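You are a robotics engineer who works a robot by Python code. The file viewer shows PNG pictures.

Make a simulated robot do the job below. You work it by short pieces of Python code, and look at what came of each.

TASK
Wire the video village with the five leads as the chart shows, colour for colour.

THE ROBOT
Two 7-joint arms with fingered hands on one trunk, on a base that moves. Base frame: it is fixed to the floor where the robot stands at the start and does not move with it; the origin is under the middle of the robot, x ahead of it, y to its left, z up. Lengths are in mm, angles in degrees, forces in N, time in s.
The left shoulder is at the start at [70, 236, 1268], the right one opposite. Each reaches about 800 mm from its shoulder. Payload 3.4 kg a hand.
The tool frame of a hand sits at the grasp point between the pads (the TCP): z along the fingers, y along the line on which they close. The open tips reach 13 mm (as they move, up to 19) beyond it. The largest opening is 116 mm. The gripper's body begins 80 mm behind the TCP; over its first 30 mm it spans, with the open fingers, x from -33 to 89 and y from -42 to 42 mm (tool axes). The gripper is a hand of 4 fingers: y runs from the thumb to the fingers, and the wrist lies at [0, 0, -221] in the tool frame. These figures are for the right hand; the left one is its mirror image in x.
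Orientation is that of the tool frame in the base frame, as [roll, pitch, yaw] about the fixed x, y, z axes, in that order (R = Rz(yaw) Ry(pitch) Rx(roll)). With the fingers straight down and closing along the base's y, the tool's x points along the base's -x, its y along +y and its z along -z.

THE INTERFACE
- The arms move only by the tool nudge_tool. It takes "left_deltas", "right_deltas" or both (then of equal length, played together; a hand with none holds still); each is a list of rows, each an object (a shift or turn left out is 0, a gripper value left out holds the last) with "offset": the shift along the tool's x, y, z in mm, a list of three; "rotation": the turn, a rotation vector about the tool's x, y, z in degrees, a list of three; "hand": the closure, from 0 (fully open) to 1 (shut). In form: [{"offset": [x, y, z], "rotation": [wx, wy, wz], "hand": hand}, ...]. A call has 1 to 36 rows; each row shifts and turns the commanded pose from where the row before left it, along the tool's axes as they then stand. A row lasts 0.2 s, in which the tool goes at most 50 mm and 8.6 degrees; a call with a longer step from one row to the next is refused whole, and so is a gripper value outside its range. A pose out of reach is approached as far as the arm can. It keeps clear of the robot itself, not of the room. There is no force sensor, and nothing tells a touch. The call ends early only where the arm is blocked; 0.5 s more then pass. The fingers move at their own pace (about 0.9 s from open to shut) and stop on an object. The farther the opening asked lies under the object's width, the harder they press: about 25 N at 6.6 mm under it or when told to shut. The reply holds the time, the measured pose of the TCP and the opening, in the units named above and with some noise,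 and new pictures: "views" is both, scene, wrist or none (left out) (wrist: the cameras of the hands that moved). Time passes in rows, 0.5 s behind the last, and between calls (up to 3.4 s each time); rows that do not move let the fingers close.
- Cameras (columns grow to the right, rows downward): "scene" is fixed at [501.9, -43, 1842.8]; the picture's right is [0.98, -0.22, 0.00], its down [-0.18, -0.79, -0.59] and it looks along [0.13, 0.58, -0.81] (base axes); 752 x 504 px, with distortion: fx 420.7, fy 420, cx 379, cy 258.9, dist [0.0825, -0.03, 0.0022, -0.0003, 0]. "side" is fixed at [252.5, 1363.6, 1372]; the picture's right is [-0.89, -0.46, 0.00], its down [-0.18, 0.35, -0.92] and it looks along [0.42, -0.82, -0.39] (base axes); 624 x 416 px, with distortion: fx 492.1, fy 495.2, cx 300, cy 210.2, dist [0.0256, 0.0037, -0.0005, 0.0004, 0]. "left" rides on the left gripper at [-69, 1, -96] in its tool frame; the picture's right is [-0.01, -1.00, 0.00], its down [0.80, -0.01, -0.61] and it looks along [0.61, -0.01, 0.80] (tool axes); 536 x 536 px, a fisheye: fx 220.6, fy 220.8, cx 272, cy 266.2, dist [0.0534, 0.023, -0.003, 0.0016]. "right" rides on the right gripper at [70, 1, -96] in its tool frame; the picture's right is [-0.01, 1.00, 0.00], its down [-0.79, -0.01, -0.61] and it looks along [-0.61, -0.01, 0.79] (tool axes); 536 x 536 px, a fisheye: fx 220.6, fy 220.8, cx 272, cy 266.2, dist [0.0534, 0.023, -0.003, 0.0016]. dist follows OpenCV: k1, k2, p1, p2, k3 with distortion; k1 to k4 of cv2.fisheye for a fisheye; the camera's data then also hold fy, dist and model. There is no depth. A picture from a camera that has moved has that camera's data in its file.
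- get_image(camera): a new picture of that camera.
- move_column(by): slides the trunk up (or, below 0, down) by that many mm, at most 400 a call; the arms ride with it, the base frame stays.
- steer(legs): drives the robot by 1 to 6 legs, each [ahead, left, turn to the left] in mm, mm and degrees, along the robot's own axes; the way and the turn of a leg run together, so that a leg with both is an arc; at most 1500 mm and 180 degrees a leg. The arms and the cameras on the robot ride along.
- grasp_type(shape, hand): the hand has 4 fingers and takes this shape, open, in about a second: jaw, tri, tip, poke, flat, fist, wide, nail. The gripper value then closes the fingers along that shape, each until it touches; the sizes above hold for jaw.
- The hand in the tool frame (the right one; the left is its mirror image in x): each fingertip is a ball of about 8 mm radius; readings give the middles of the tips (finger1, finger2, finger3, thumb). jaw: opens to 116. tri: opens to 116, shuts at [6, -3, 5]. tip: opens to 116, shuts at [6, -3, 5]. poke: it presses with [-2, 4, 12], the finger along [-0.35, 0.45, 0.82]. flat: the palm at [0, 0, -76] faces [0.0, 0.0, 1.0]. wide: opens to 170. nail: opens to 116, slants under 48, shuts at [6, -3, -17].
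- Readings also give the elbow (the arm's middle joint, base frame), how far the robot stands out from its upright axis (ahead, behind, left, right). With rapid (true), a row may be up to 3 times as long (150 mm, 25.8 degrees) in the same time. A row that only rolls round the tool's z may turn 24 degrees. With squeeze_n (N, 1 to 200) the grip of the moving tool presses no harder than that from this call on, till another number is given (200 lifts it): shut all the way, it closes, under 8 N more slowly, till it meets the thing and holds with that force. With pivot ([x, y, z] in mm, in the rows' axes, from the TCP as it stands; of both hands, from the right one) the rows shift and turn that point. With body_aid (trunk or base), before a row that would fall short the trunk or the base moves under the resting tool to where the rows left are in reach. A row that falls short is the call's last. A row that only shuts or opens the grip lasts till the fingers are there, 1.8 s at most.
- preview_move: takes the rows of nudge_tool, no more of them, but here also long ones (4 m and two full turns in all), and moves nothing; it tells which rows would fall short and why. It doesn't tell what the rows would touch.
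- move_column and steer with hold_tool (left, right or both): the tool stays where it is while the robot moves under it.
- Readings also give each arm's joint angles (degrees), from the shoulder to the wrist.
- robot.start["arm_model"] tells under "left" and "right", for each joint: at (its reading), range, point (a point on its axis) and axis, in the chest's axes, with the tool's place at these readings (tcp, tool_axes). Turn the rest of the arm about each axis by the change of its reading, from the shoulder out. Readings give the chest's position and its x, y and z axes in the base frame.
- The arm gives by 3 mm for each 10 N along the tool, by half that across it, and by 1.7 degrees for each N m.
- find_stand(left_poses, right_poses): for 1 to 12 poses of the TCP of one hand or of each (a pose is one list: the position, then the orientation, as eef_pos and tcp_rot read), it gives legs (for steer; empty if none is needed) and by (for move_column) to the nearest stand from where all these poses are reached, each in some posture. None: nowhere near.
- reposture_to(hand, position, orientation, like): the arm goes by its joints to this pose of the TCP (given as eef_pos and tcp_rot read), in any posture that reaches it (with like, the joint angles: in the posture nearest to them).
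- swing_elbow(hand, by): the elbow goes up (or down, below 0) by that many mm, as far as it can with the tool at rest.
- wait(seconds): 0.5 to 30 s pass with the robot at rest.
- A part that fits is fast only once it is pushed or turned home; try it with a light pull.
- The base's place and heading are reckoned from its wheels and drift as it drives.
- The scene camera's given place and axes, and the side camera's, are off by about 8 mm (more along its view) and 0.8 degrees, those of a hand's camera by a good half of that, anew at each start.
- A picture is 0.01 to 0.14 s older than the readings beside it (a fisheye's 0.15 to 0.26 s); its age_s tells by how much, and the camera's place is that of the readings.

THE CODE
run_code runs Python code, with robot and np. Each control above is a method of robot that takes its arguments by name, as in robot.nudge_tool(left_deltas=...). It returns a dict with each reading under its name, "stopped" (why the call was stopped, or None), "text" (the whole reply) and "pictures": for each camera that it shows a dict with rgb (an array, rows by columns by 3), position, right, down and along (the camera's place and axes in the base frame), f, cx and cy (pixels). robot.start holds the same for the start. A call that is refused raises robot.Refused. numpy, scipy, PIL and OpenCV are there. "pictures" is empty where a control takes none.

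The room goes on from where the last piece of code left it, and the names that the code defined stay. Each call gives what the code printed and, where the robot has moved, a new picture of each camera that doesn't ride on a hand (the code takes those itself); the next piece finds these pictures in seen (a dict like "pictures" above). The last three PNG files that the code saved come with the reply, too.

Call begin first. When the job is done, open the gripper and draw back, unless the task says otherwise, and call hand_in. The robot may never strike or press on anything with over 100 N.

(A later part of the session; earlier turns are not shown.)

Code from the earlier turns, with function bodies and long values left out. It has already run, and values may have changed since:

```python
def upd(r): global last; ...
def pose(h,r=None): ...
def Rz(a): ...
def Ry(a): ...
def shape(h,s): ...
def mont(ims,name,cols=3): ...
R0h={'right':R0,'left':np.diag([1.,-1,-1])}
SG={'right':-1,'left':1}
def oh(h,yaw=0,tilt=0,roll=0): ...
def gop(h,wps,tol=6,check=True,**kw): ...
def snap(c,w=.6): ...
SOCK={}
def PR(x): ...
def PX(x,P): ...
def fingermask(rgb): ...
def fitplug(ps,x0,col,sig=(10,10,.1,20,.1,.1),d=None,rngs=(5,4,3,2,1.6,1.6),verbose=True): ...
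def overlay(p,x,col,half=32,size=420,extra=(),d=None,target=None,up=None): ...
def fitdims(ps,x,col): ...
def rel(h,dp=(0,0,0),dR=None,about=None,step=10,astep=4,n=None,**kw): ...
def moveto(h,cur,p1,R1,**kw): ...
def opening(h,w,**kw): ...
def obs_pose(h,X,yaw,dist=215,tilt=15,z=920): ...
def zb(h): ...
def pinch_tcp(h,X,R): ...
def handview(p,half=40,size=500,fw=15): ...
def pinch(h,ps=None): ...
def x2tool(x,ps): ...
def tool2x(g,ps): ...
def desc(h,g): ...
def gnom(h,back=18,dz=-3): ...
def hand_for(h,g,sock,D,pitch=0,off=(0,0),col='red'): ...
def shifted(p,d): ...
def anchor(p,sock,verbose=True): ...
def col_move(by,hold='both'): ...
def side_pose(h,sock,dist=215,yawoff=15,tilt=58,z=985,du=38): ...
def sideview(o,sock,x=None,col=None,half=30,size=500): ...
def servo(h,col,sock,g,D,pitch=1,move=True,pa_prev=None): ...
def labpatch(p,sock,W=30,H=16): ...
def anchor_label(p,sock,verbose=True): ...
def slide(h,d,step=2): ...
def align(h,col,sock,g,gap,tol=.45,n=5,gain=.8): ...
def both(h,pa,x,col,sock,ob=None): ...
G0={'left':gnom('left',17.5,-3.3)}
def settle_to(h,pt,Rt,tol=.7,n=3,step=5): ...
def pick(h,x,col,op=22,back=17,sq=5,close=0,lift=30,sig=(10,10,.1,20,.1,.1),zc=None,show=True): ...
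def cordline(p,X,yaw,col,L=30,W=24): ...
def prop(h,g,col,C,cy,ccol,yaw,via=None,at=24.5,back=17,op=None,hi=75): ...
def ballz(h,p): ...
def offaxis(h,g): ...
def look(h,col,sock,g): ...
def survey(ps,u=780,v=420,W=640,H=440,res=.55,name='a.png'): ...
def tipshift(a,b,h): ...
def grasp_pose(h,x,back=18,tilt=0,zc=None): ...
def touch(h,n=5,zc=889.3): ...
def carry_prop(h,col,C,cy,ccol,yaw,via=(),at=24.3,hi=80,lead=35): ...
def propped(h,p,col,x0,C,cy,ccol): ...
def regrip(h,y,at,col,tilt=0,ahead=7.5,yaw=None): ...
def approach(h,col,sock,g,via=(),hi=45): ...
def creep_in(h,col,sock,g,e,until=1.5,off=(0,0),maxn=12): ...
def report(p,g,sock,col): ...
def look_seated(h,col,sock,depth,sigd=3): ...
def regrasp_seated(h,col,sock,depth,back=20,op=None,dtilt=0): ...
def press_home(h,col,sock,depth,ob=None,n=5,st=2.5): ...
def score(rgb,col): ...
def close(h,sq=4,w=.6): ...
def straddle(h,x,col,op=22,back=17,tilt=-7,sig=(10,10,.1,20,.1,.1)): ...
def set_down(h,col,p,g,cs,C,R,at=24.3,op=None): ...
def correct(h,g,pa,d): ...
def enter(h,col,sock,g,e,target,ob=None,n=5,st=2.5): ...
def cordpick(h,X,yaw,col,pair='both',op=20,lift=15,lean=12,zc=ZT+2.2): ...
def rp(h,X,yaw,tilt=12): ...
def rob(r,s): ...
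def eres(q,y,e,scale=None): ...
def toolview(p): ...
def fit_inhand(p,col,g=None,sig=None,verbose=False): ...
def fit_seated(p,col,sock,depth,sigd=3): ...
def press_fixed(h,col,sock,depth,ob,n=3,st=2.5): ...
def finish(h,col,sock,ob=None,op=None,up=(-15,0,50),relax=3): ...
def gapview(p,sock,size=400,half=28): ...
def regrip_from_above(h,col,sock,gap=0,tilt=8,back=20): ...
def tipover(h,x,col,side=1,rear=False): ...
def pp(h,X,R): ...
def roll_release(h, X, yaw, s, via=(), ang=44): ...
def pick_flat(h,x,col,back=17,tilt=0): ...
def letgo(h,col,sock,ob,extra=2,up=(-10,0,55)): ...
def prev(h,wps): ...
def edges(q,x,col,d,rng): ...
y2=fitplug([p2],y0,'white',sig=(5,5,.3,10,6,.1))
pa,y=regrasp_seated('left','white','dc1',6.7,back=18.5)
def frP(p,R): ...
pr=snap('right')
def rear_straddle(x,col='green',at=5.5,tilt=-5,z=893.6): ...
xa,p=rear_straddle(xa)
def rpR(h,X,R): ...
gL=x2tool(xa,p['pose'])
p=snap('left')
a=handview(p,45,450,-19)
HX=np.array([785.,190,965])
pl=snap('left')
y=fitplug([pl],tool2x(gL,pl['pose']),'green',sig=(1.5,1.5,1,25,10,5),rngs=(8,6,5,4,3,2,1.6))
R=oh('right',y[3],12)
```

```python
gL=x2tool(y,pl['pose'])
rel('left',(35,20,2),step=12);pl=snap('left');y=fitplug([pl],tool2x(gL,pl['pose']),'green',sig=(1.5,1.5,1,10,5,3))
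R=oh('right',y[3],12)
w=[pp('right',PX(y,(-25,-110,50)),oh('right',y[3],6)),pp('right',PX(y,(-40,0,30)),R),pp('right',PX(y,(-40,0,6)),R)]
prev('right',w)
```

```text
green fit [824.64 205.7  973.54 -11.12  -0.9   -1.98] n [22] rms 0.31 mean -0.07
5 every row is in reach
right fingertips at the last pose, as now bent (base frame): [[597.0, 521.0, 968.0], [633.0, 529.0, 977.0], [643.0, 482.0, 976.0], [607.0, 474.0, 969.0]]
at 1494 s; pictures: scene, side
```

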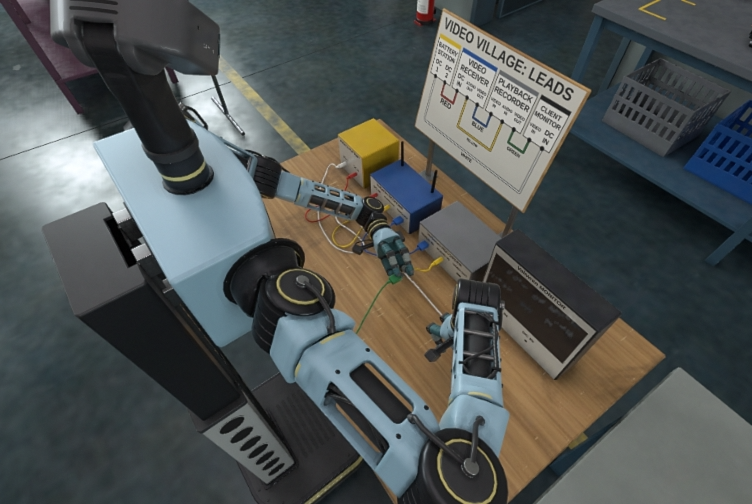

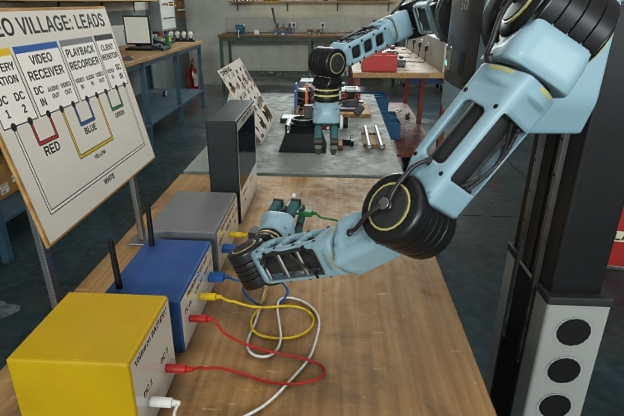

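```python
gop('right',w,step=15)
pr=snap('right');pl=snap('left',0)
yl=fitplug([pl],tool2x(gL,pl['pose']),'green',sig=(1.5,1.5,1,10,5,3));y2=fitplug([pr,pl],yl,'green',sig=(4,4,4,10,5,5),rngs=(5,4,3,2,1.6))
print(offaxis('right',x2tool(y2,pr['pose'])))
mont([overlay(pr,y2,'green',45,500),overlay(pl,y2,'green',45,500,extra=[pinch('right',pr['pose'])])],'a.png')
```

```text
right at [772.26 216.05 956.6 ] err [ 1.37 -0.44 -2.4 ] ang 0.3 open 32.1 J [ 61.  34. -99. 124.  43. -86.  16.] elb [ 717.  -76. 1227.]
green fit [824.93 206.55 973.87  -7.46  -0.92  -4.41] n [21] rms 0.27 mean -0.06
green fit [824.59 208.37 973.35  -6.01  -1.59  -3.41] n [21, 20] rms 0.20 mean -0.01
[-39.     0.1    3.31]
at 1499 s; pictures: scene, side, a.png
```

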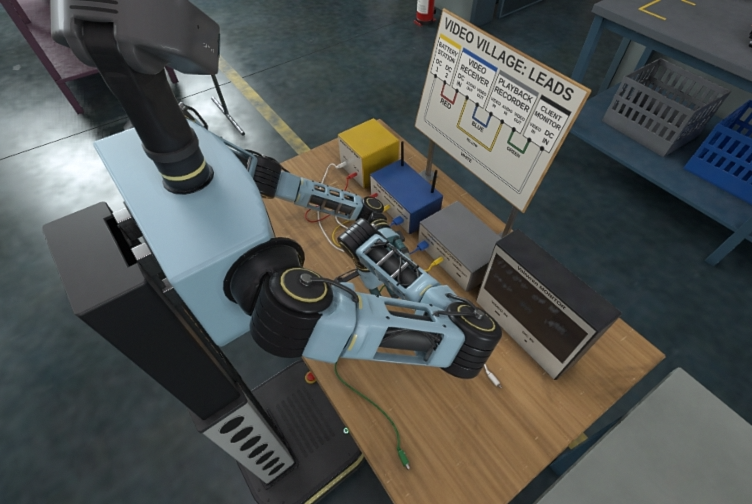

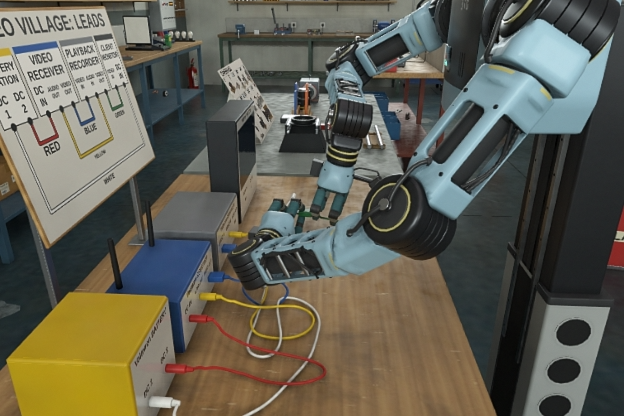

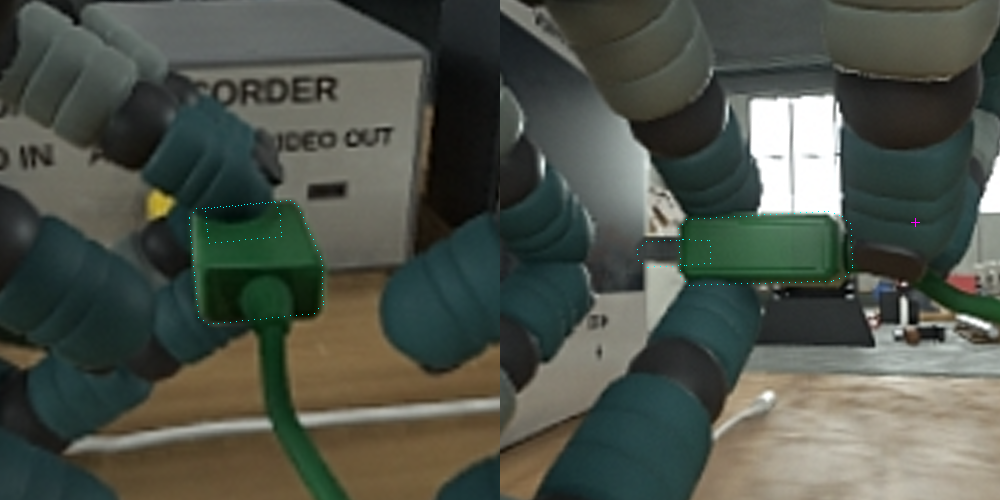

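```python
def align_air(y2,pr,back,n=3):
    for i in range(n):
        R=PR(y2)@Ry(-12)@R0h['right'];t,_=pp('right',PX(y2,(-back-(5 if i==0 else 0),0,.5)),R)
        moveto('right',pr['pose'],t,R,step=4,astep=2)
        pr=snap('right');pl=snap('left',0)
        y2=fitplug([pr,pl],y2,'green',sig=(2,2,2,5,2,3),rngs=(3,2,1.6));o=offaxis('right',x2tool(y2,pr['pose']));print(o)
        if i and abs(o[0]+back)<1.2 and abs(o[1])<1 and abs(o[2]-.5)<1: break
    mont([overlay(pr,y2,'green',45,500),overlay(pl,y2,'green',45,500,extra=[pinch('right',pr['pose'])])],'a.png');return y2,pr
y2,pr=align_air(y2,pr,21.5)
```

```text
green fit [824.52 209.5  973.38  -4.39   0.17   0.65] n [17, 12] rms 0.21 mean -0.00
[-26.46   1.02   1.65]
green fit [824.65 209.1  973.81  -3.76   0.48   0.86] n [24, 10] rms 0.15 mean 0.02
[-22.42   0.19   0.62]
at 1502 s; pictures: scene, side, a.png
```

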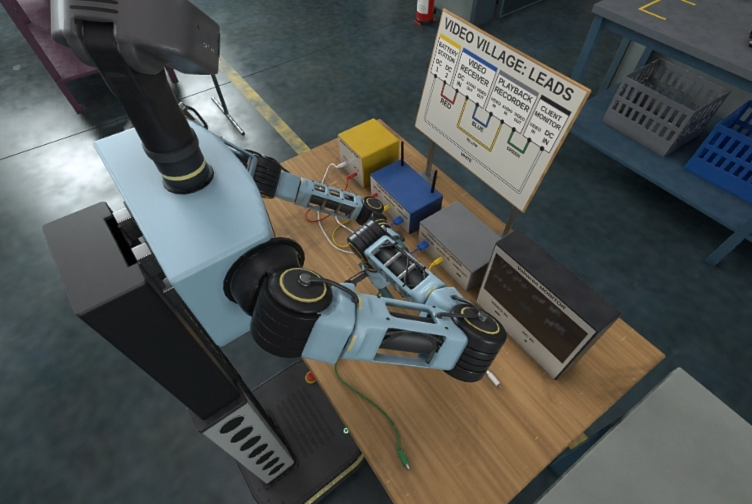

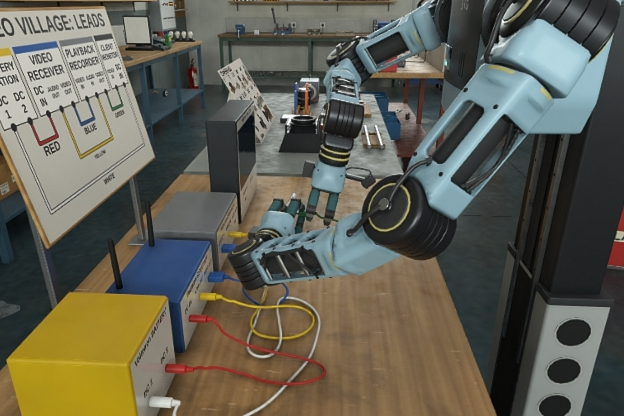

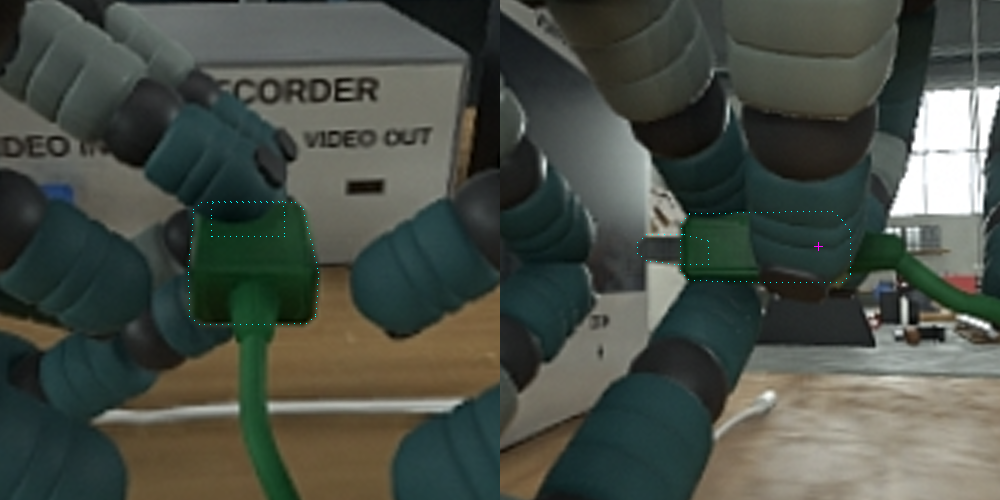

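```python
rel('right',PR(y2)[:,0]*1.5,step=2);pr=snap('right',.5);pl=snap('left',0)
y2=fitplug([pr,pl],y2,'green',sig=(2,2,2,5,2,3),rngs=(3,2,1.6));g=x2tool(y2,pr['pose']);G0['right']=(g[0]*[1,0,1],g[1]);print(offaxis('right',g))
opening('right',10,squeeze_n=12);upd(robot.wait(seconds=.6));a=handview(snap('right',0),40,450)
opening('left',24);rel('left',(12,0,0),step=4);rel('left',(0,60,5),step=10)
pr=snap('right');pl=snap('left',0);g=fit_inhand(pr,'green',verbose=True);x=tool2x(g,pr['pose'])
mont([a,overlay(pr,x,'green',40,450),overlay(pl,x,'green',40,450)],'a.png',3)
```

```text
green fit [824.48 209.63 973.44  -3.59   0.78   1.73] n [25, 8] rms 0.18 mean -0.00
[-21.96  -0.14   0.36]
  in hand: pinch at [-22.11  -0.17   0.45] yaw -2.4 pitch -8.7 roll 0.6 n 24 rms 0.15 scale 0.962
at 1511 s; pictures: scene, side, a.png
```

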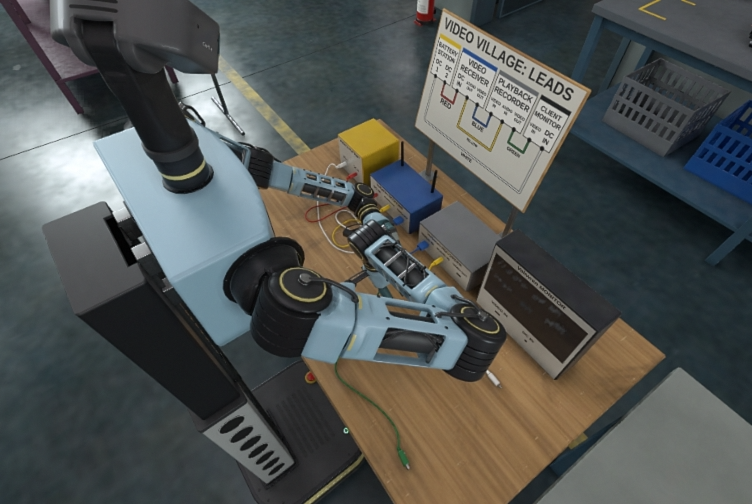

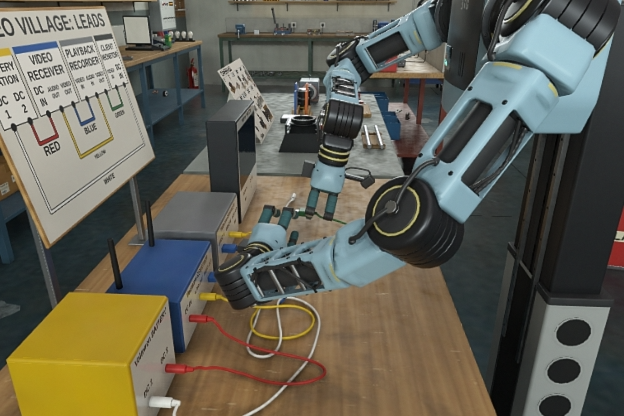

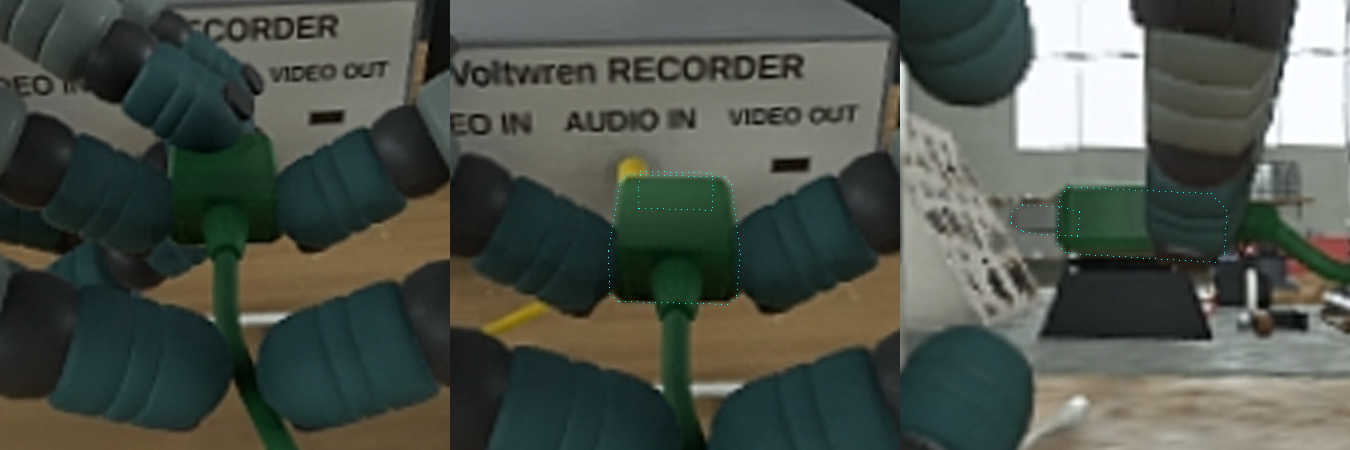

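```python
y2=fitplug([pr,pl],x,'green',sig=(2,2,2,5,4,3),rngs=(3,2,1.6));g=x2tool(y2,pr['pose']);G0['right']=g;print(offaxis('right',g))
pm,Rm=side_pose('left','pvo',dist=300,du=100,z=1060);po,Ro=side_pose('left','pvo',dist=215,z=995)
p0,R0=pose('left')
gop('left',[(p0+[-10,50,50],R0),(pm,Rm)])
g,pa,x,e=approach('right','green','pvo',g,hi=30)
gop('left',[(po,Ro)])
g,pa,x,e=look('right','green','pvo',g)
both('right',pa,x,'green','pvo','left')
```

```text
green fit [824.68 208.49 974.88 -10.28   1.94   1.03] n [24, 11] rms 0.26 mean 0.09
[-21.7   -1.65   0.08]
Traceback (most recent call last):
  File "code178", line 4, in <module>
    gop('left',[(p0+[-10,50,50],R0),(pm,Rm)])
    ~~~^^^^^^^^^^^^^^^^^^^^^^^^^^^^^^^^^^^^^^
  File "code16", line 10, in gop
    if not t.startswith('every row'): raise Short(t)
                                      ^^^^^^^^^^^^^^
Short: left hand would fall short: row 8, 9, 10, 11 (row 8: joint 7 at its end (1 is at the shoulder); short by 3.0 mm and 13.0 degrees; another posture of the arm reaches the last pose; with body_aid the robot looks for a place from which the rows are in reach)
left fingertips at the last pose, as now bent (base frame): [[634.0, 668.0, 984.0], [604.0, 645.0, 985.0], [617.0, 628.0, 1018.0], [648.0, 650.0, 1020.0]]
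at 1511 s; pictures: scene, side
```

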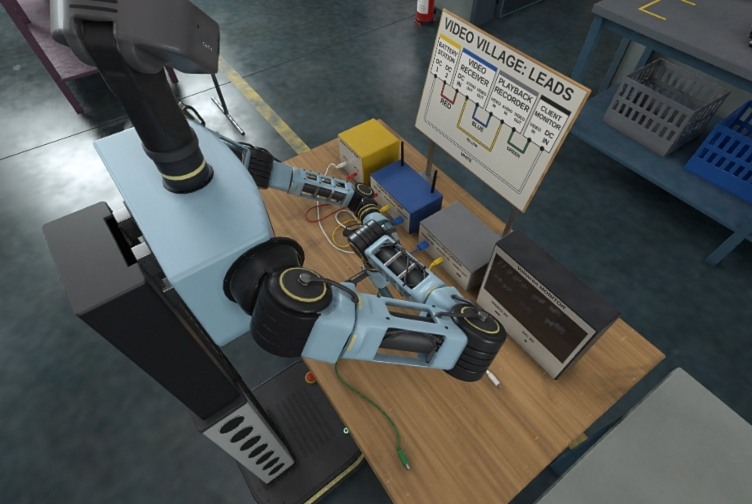

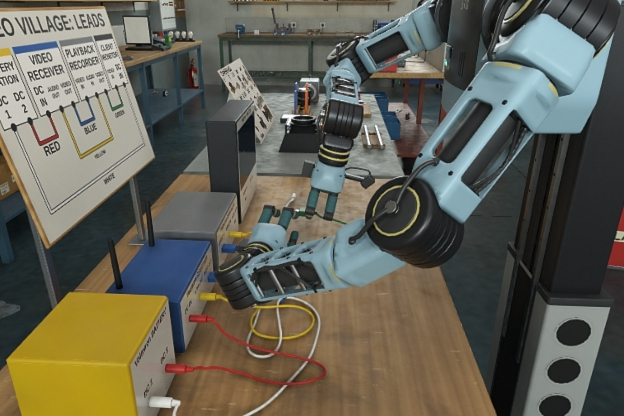

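```python
g=x2tool(x,pr['pose']);G0['right']=g
gop('left',[(p0+[-10,70,45],R0),([820,430,1030],oh('left',0,0,-30)),([820,440,1030],oh('left',0))])
g,pa,x,e=approach('right','green','pvo',g,hi=30)
gop('left',[(pm,Rm),(po,Ro)])
g,pa,x,e=look('right','green','pvo',g)
both('right',pa,x,'green','pvo','left')
```

```text
left at [ 820.44  440.41 1028.5 ] err [ 0.44  0.41 -1.5 ] ang 0.2 open 25.9 J [ 60.  49. -77. 121.  68. -91. -20.] elb [ 690.  713. 1254.]
right at [895.72 142.89 899.4 ] err [ 1.67 -2.42 -0.86] ang 0.1 open 13.4 J [ 64.  38. -99.  96.  56. -65. -24.] elb [ 713.  -91. 1244.]
  tip [-30.8  -1.2  -1.7] ypr 1.2 -0.6 -0.4 pinch [-22.1   0.5   0.5]
  tip [-18.8   1.3   0.1] ypr -0.8 1.0 -0.2 pinch [-22.2  -0.1   0.6]
left at [893.11 268.04 940.7 ] err [2.45 2.62 0.63] ang 0.2 open 25.9 J [  66.   35. -114.   91.    3.    6. -121.] elb [ 725.  665. 1244.]
  tip [-18.2   1.3  -0.5] ypr 0.2 -0.1 0.1 pinch [-22.8   0.1   0.5]
at 1527 s; pictures: scene, side, a.png
```

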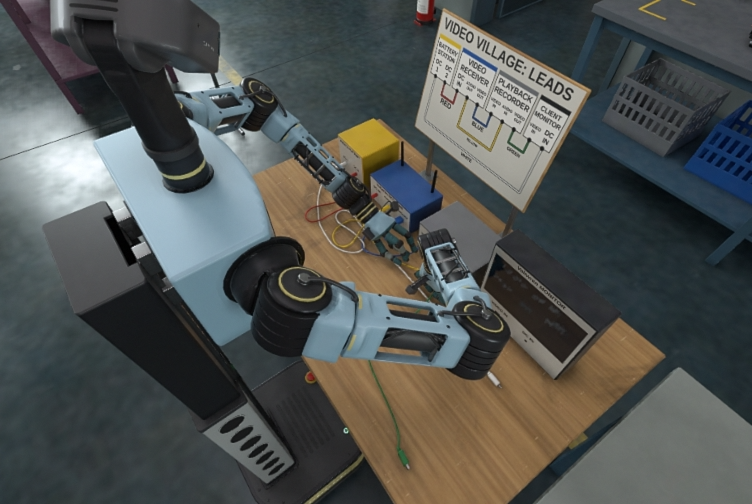

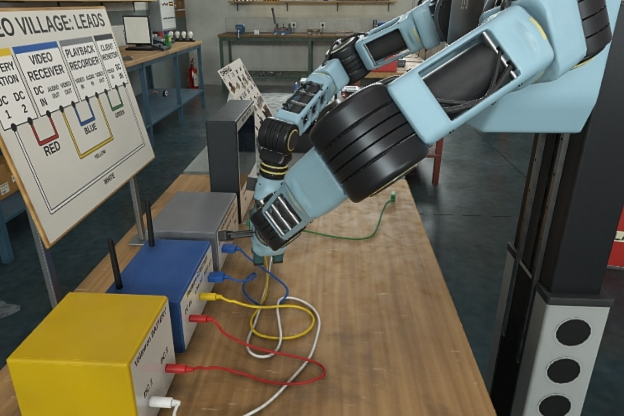

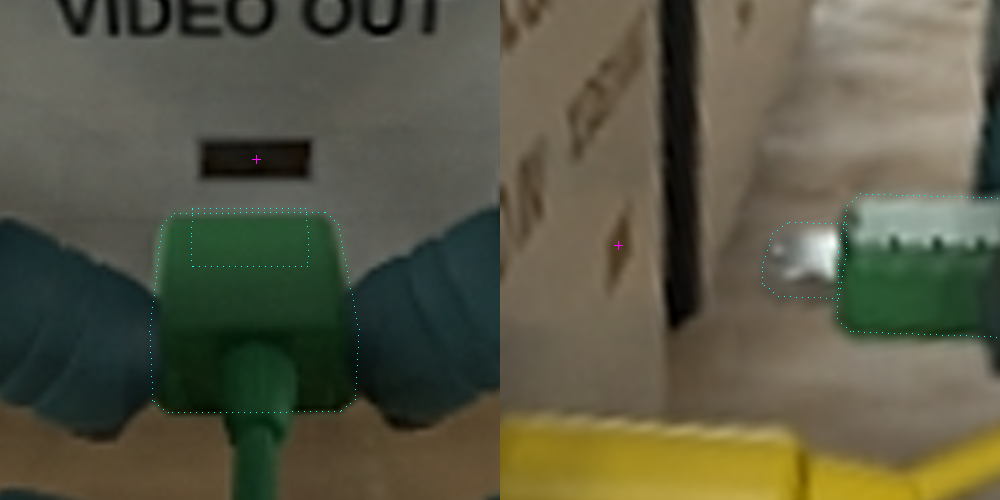

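```python
g=correct('right',g,pa,(0,0,.4));x,e=report(pa,g,'pvo','green')
g,pa,x,e=creep_in('right','green','pvo',g,e,until=-3.2)
both('right',pa,x,'green','pvo','left')
```

```text
tip [-18.2   1.3  -0.1] ypr 0.2 -0.1 0.1 pinch [-22.8   0.1   0.1]
  tip [-11.8  -0.   -0.5] ypr 0.4 -1.9 0.3 pinch [-23.2   0.    0.2]
  tip [-6.1 -0.3 -0.9] ypr 0.2 -1.9 1.2 pinch [-23.2  -0.    0.2]
  tip [-5.4  0.6  1.8] ypr 0.1 0.2 0.4 pinch [-22.1  -0.    0.4]
  tip [-3.2  0.9 -0.9] ypr 0.7 -2.4 1.0 pinch [-23.3   0.1   0.2]
at 1532 s; pictures: scene, side, a.png
```

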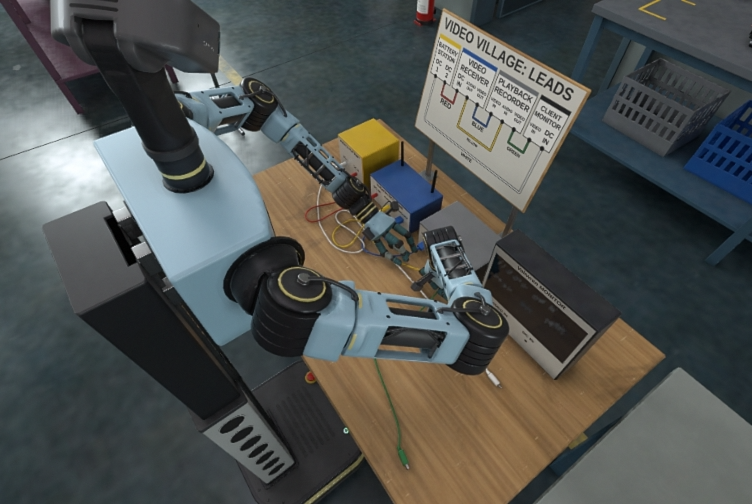

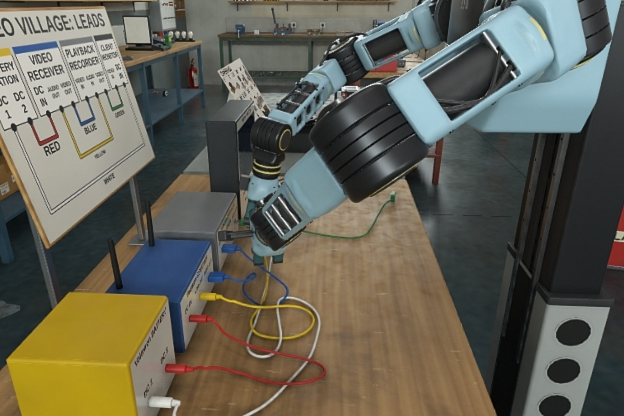

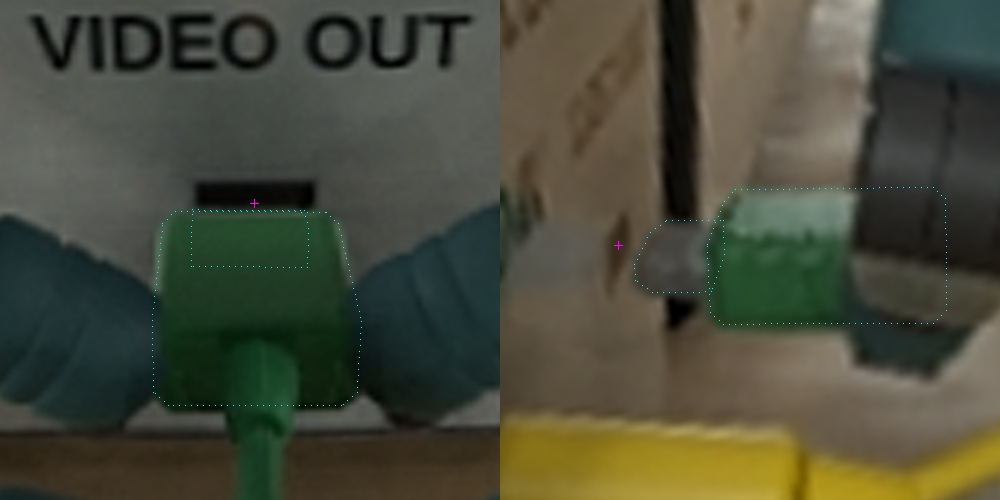

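```python
def steps(h,ob,sock,col,g,ds):
    ims=[]
    for d in ds:
        slide(h,d,step=2.5);g,pa,x,e=look(h,col,sock,g);ims.append(sideview(snap(ob,0),sock,size=400))
    mont(ims+[overlay(pa,x,col,30,400,extra=[SOCK[sock]],target=PX(x,(0,0,0)))],'a.png',4);return g,pa,x,e
g,pa,x,e=steps('right','left','pvo','green',g,[(2,-.6,.1),(2.5,0,0),(2.5,0,0)])
```

```text
tip [ 0.3 -0.  -1. ] ypr 0.3 -2.3 1.2 pinch [-23.3   0.    0.2]
  tip [ 2.6  0.1 -0.2] ypr -0.1 -1.1 -0.3 pinch [-23.5   0.1   0.2]
  tip [3.7 0.4 0. ] ypr 0.5 -2.1 1.2 pinch [-23.3   0.1   0.2]
at 1535 s; pictures: scene, side, a.png
```

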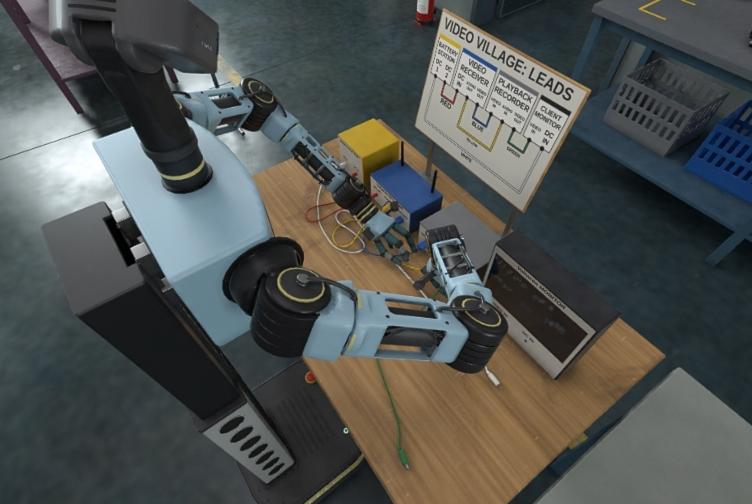

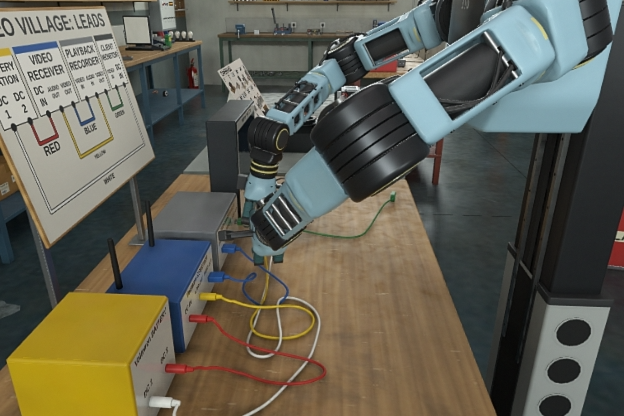

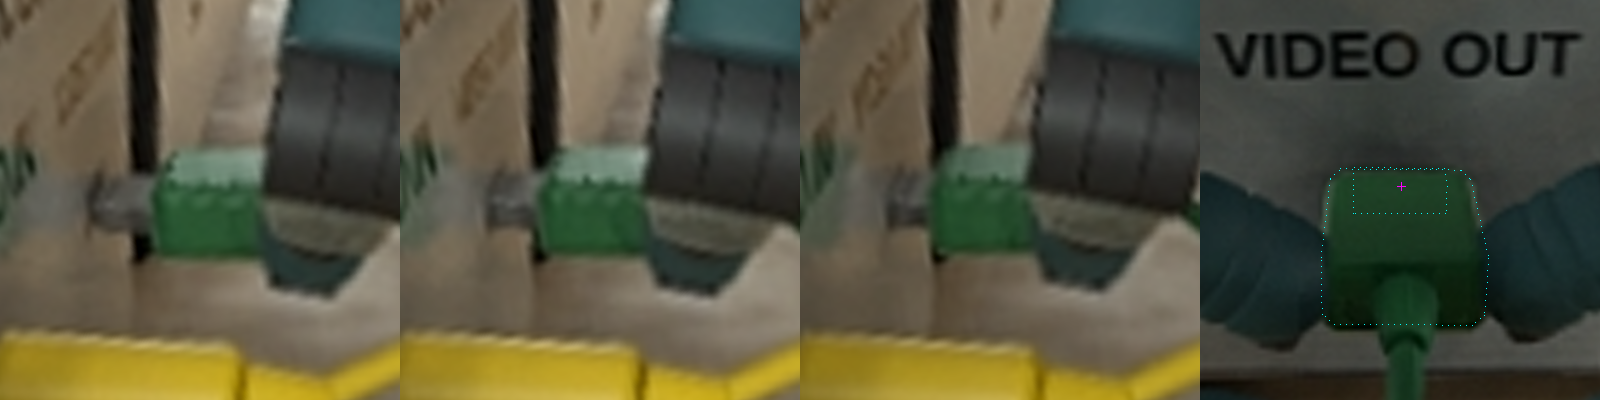

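```python
slide('right',(2,0,0),step=2.5)
opening('right',6,squeeze_n=30)
press_fixed('right','green','pvo',7,'left',3,st=3)
```

```text
seated: gap 5.1 side -0.0/0.0 yaw 0.3 pitch 4.6 n 24 rms 0.25;  pinch from face -19.9, from socket axis [-25.   -0.2   0.2]
  seated: gap 2.3 side -0.0/0.0 yaw 1.0 pitch 3.6 n 38 rms 0.23;  pinch from face -19.7, from socket axis [-22.   -0.4  -0.1]
  seated: gap 1.6 side -0.2/-0.1 yaw 0.3 pitch 5.7 n 42 rms 0.25;  pinch from face -18.9, from socket axis [-20.5   0.2  -0.2]
at 1545 s; pictures: scene, side, b.png
```

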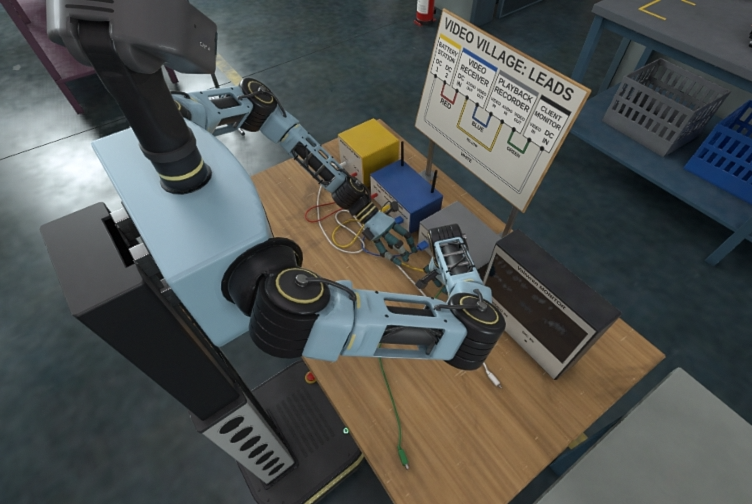

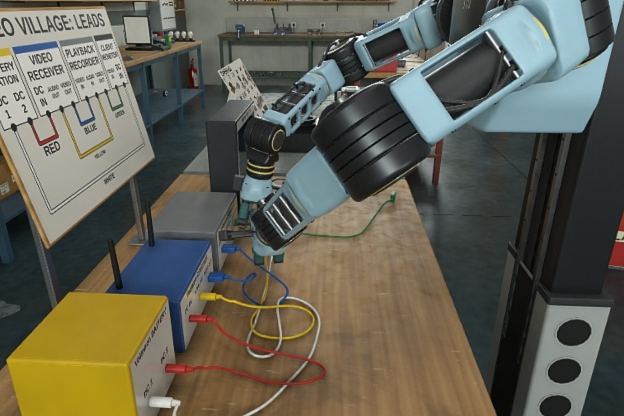

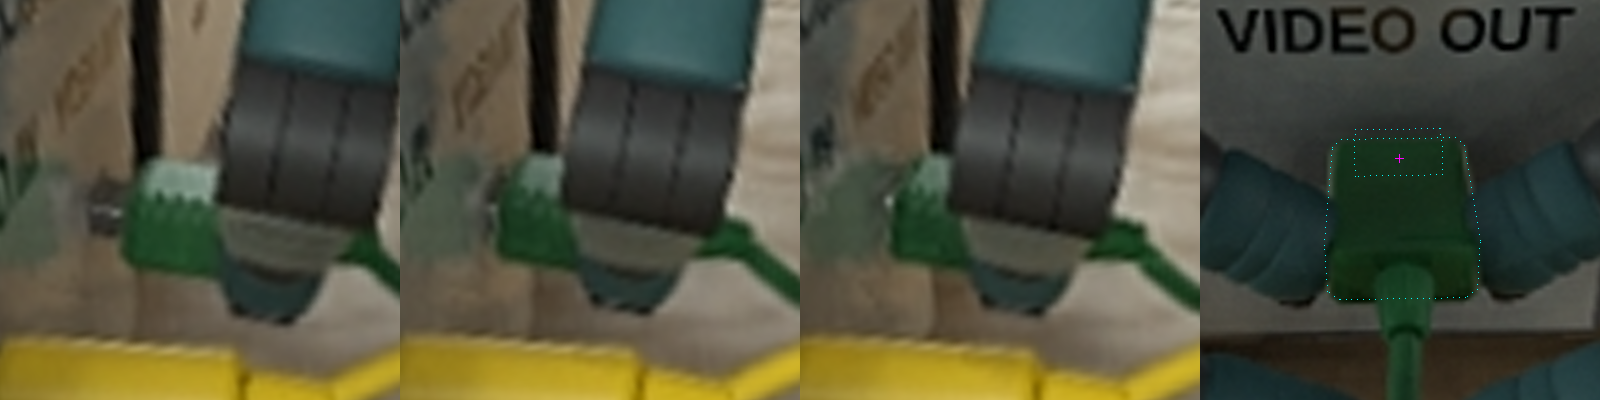

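```python
slide('right',(0,0,2.3),step=2.5)
press_fixed('right','green','pvo',8.5,'left',2,st=2.5)
```

```text
seated: gap -0.2 side -0.1/-0.0 yaw -0.5 pitch 3.8 n 36 rms 0.19;  pinch from face -20.1, from socket axis [-19.8   0.3   2.5]
  seated: gap -0.5 side -0.1/-0.0 yaw -0.7 pitch 2.3 n 33 rms 0.20;  pinch from face -20.0, from socket axis [-19.4   0.4   2.9]
at 1549 s; pictures: scene, side, b.png
```

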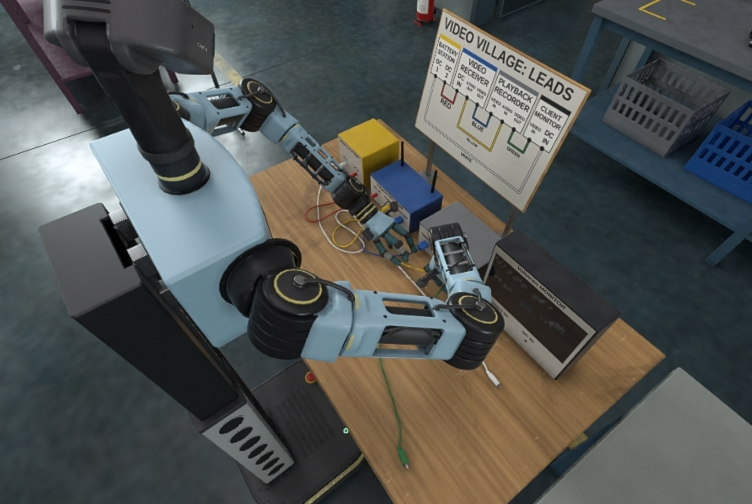

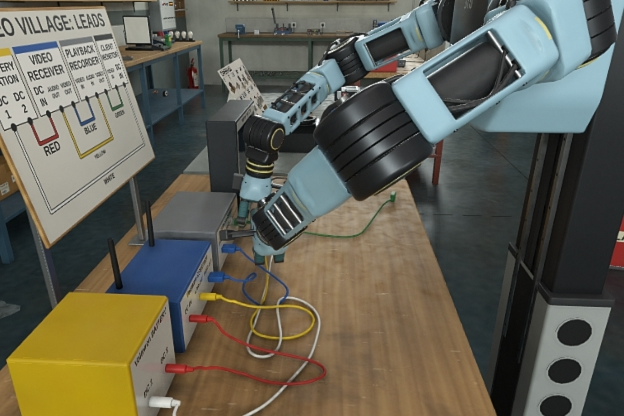

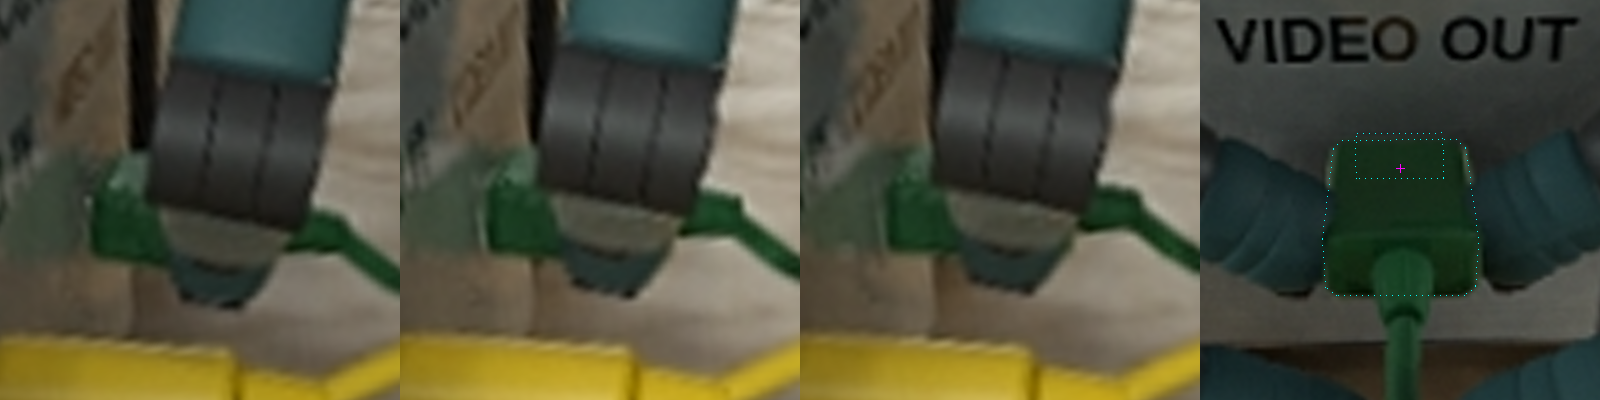

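```python
letgo('right','green','pvo','left',extra=1.5,up=(-10,0,55))
```

```text
at 1555 s; pictures: scene, side, a.png
```

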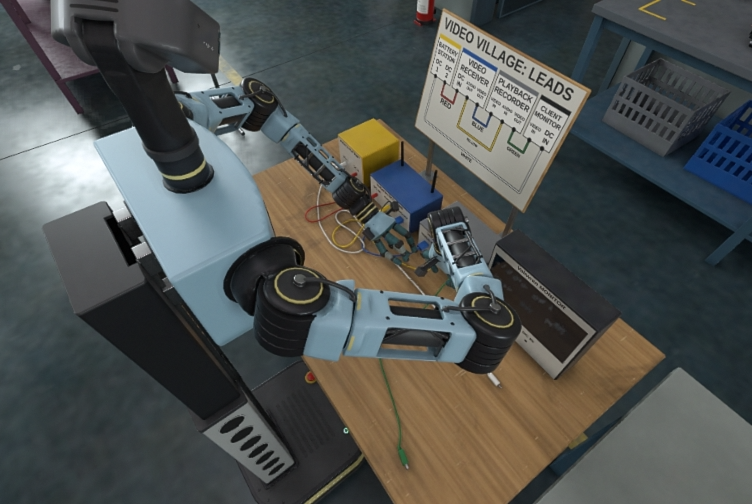

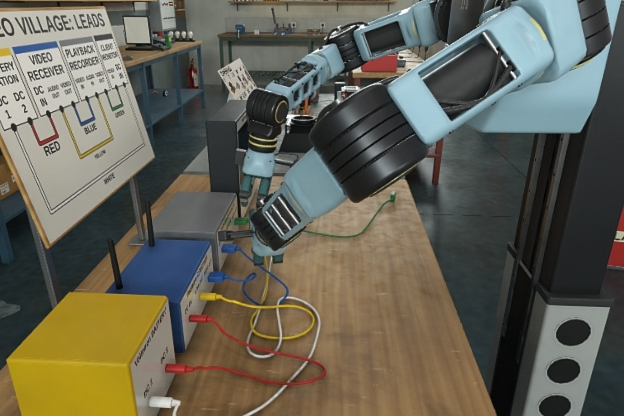

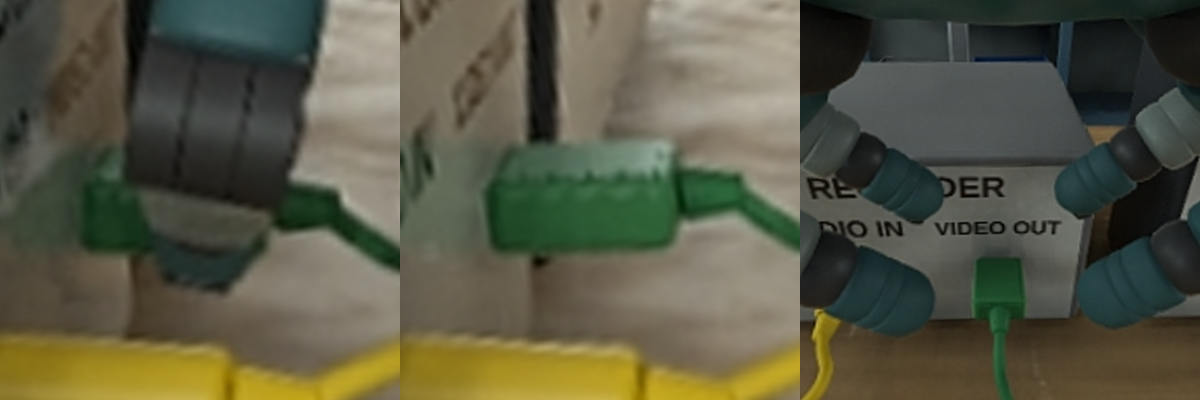

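```python
gop('left',[(pm,Rm),([810,460,1030],oh('left',0))],quiet=True)
gop('right',[([850,100,1010],oh('right',0)),([750,-20,1000],oh('right',0))],quiet=True)
shape('right','jaw');opening('right',116)
pr=snap('right')
survey([pr],760,0,420,440,.5)
```

```text
at 1566 s; pictures: scene, side, a.png
```

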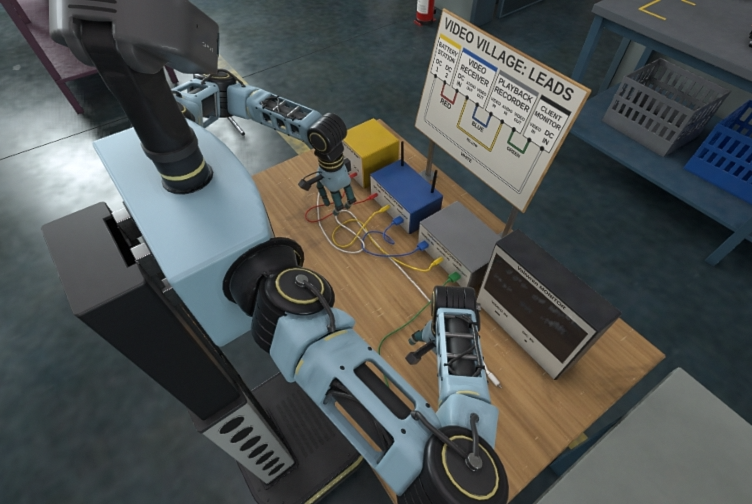

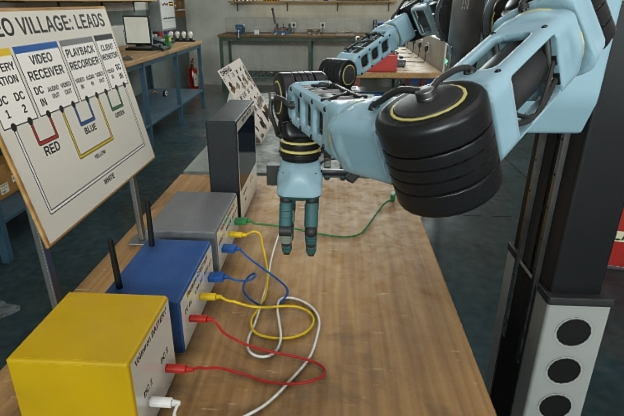

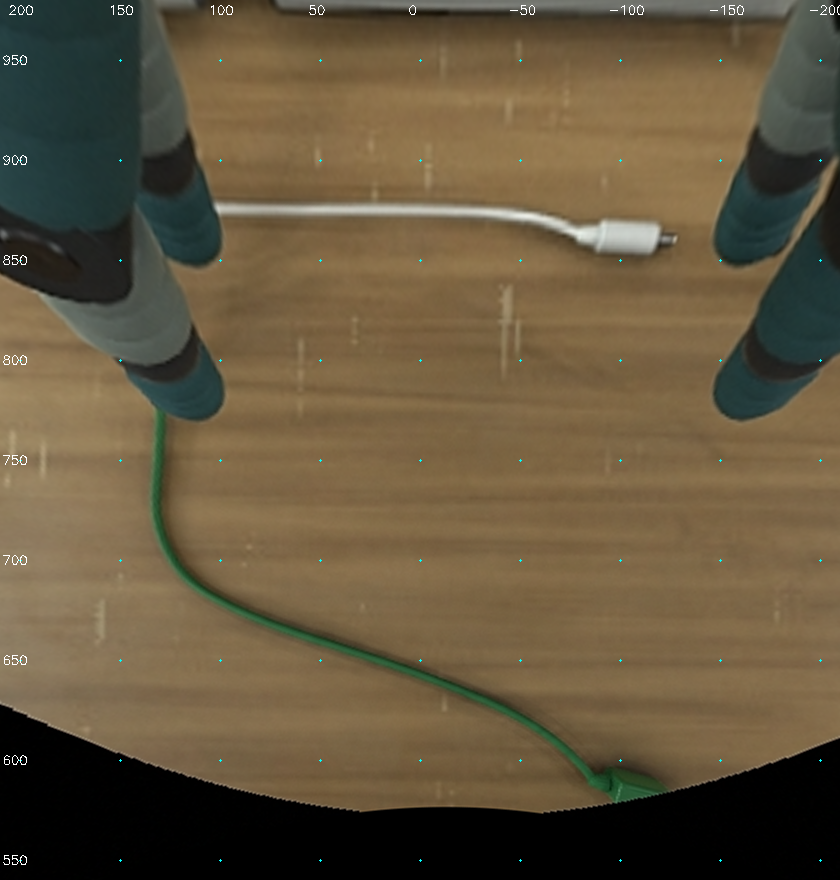

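```python
opening('right',60)
gop('right',[([690,-70,975],oh('right',-50)),([600,-98,945],oh('right',-92,-5))],quiet=True)
pr=snap('right')
xb=fitplug([pr],[587,-120,890.3,-93,0,90],'green',sig=(10,10,.1,20,.1,.1),rngs=(8,6,5,4,3,2,1.6))
xb,p=straddle('right',xb,'green',op=24,back=14,tilt=-7)
```

```text
green fit [ 584.03 -116.88  890.3  -105.31    0.     90.01] n [76] rms 0.16 mean -0.02
green fit [ 585.62 -117.18  890.3  -105.15    0.     90.02] n [72] rms 0.17 mean 0.01
  to grasp [  0.93   1.1  -22.35] ypr [-105.22   -7.13   -0.32]
green fit [ 583.95 -118.62  890.3  -104.99    0.     89.99] n [66] rms 0.24 mean -0.05
  to grasp [-0.14 -0.73 -5.66] ypr [-105.25   -6.97    0.05]
  touch [891.1 889.2 888.9]
green fit [ 585.06 -117.41  890.32 -104.84   -0.     89.99] n [58] rms 0.16 mean -0.06
  pinch in plug frame [-13.69  -0.92  -0.08]
at 1579 s; pictures: scene, side, b.png
```

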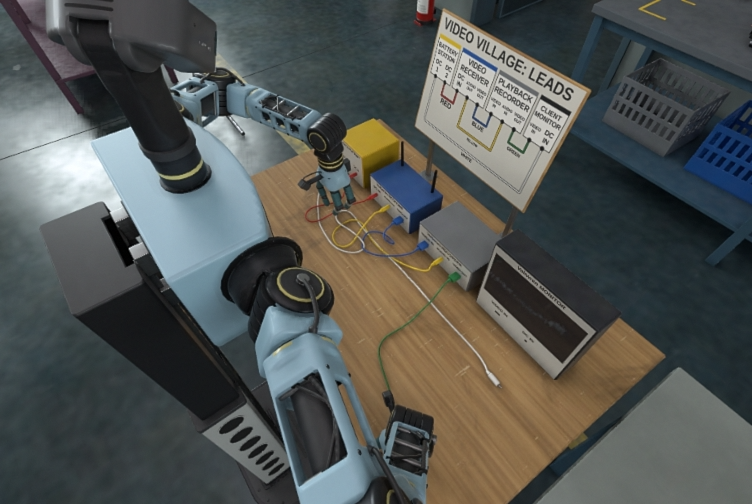

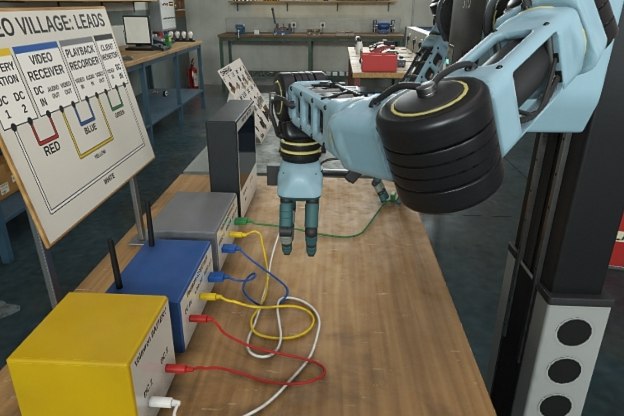

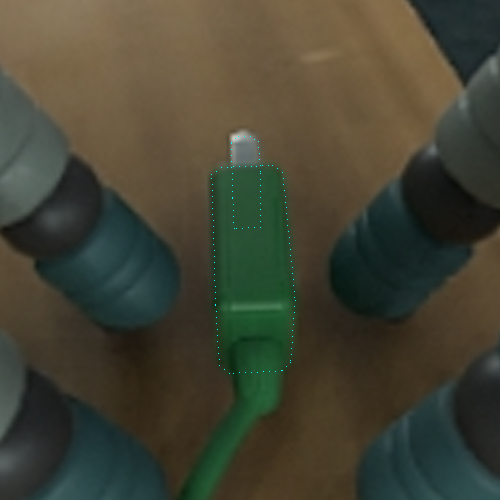

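```python
rel('right',(0,0,1.5));opening('right',2,squeeze_n=10);upd(robot.wait(seconds=.6))
rel('right',(0,0,25),step=8)
gop('right',[([650,-85,945],oh('right',-75,-5)),([750,-50,975],oh('right',-20,-4,10)),pp('right',[815,-25,990],oh('right',-5,-2,45))],step=18,astep=6)
p3=roll_release('right',(822,-25),-3,-1,ang=52)
```

```text
right at [796.62 -29.18 994.2 ] err [ 0.71 -1.98  0.34] ang 0.3 open 0.1 J [  59.   88.  -95.   99.  138.  -56. -106.] elb [ 540. -213. 1327.]
right at [799.9  -27.11 912.2 ] err [-3.25  1.73 -0.13] ang 0.1 open 0.1 J [  52.   70. -100.   75.  153.  -61. -126.] elb [ 597. -190. 1275.]
at 1599 s; pictures: scene, side, a.png
```

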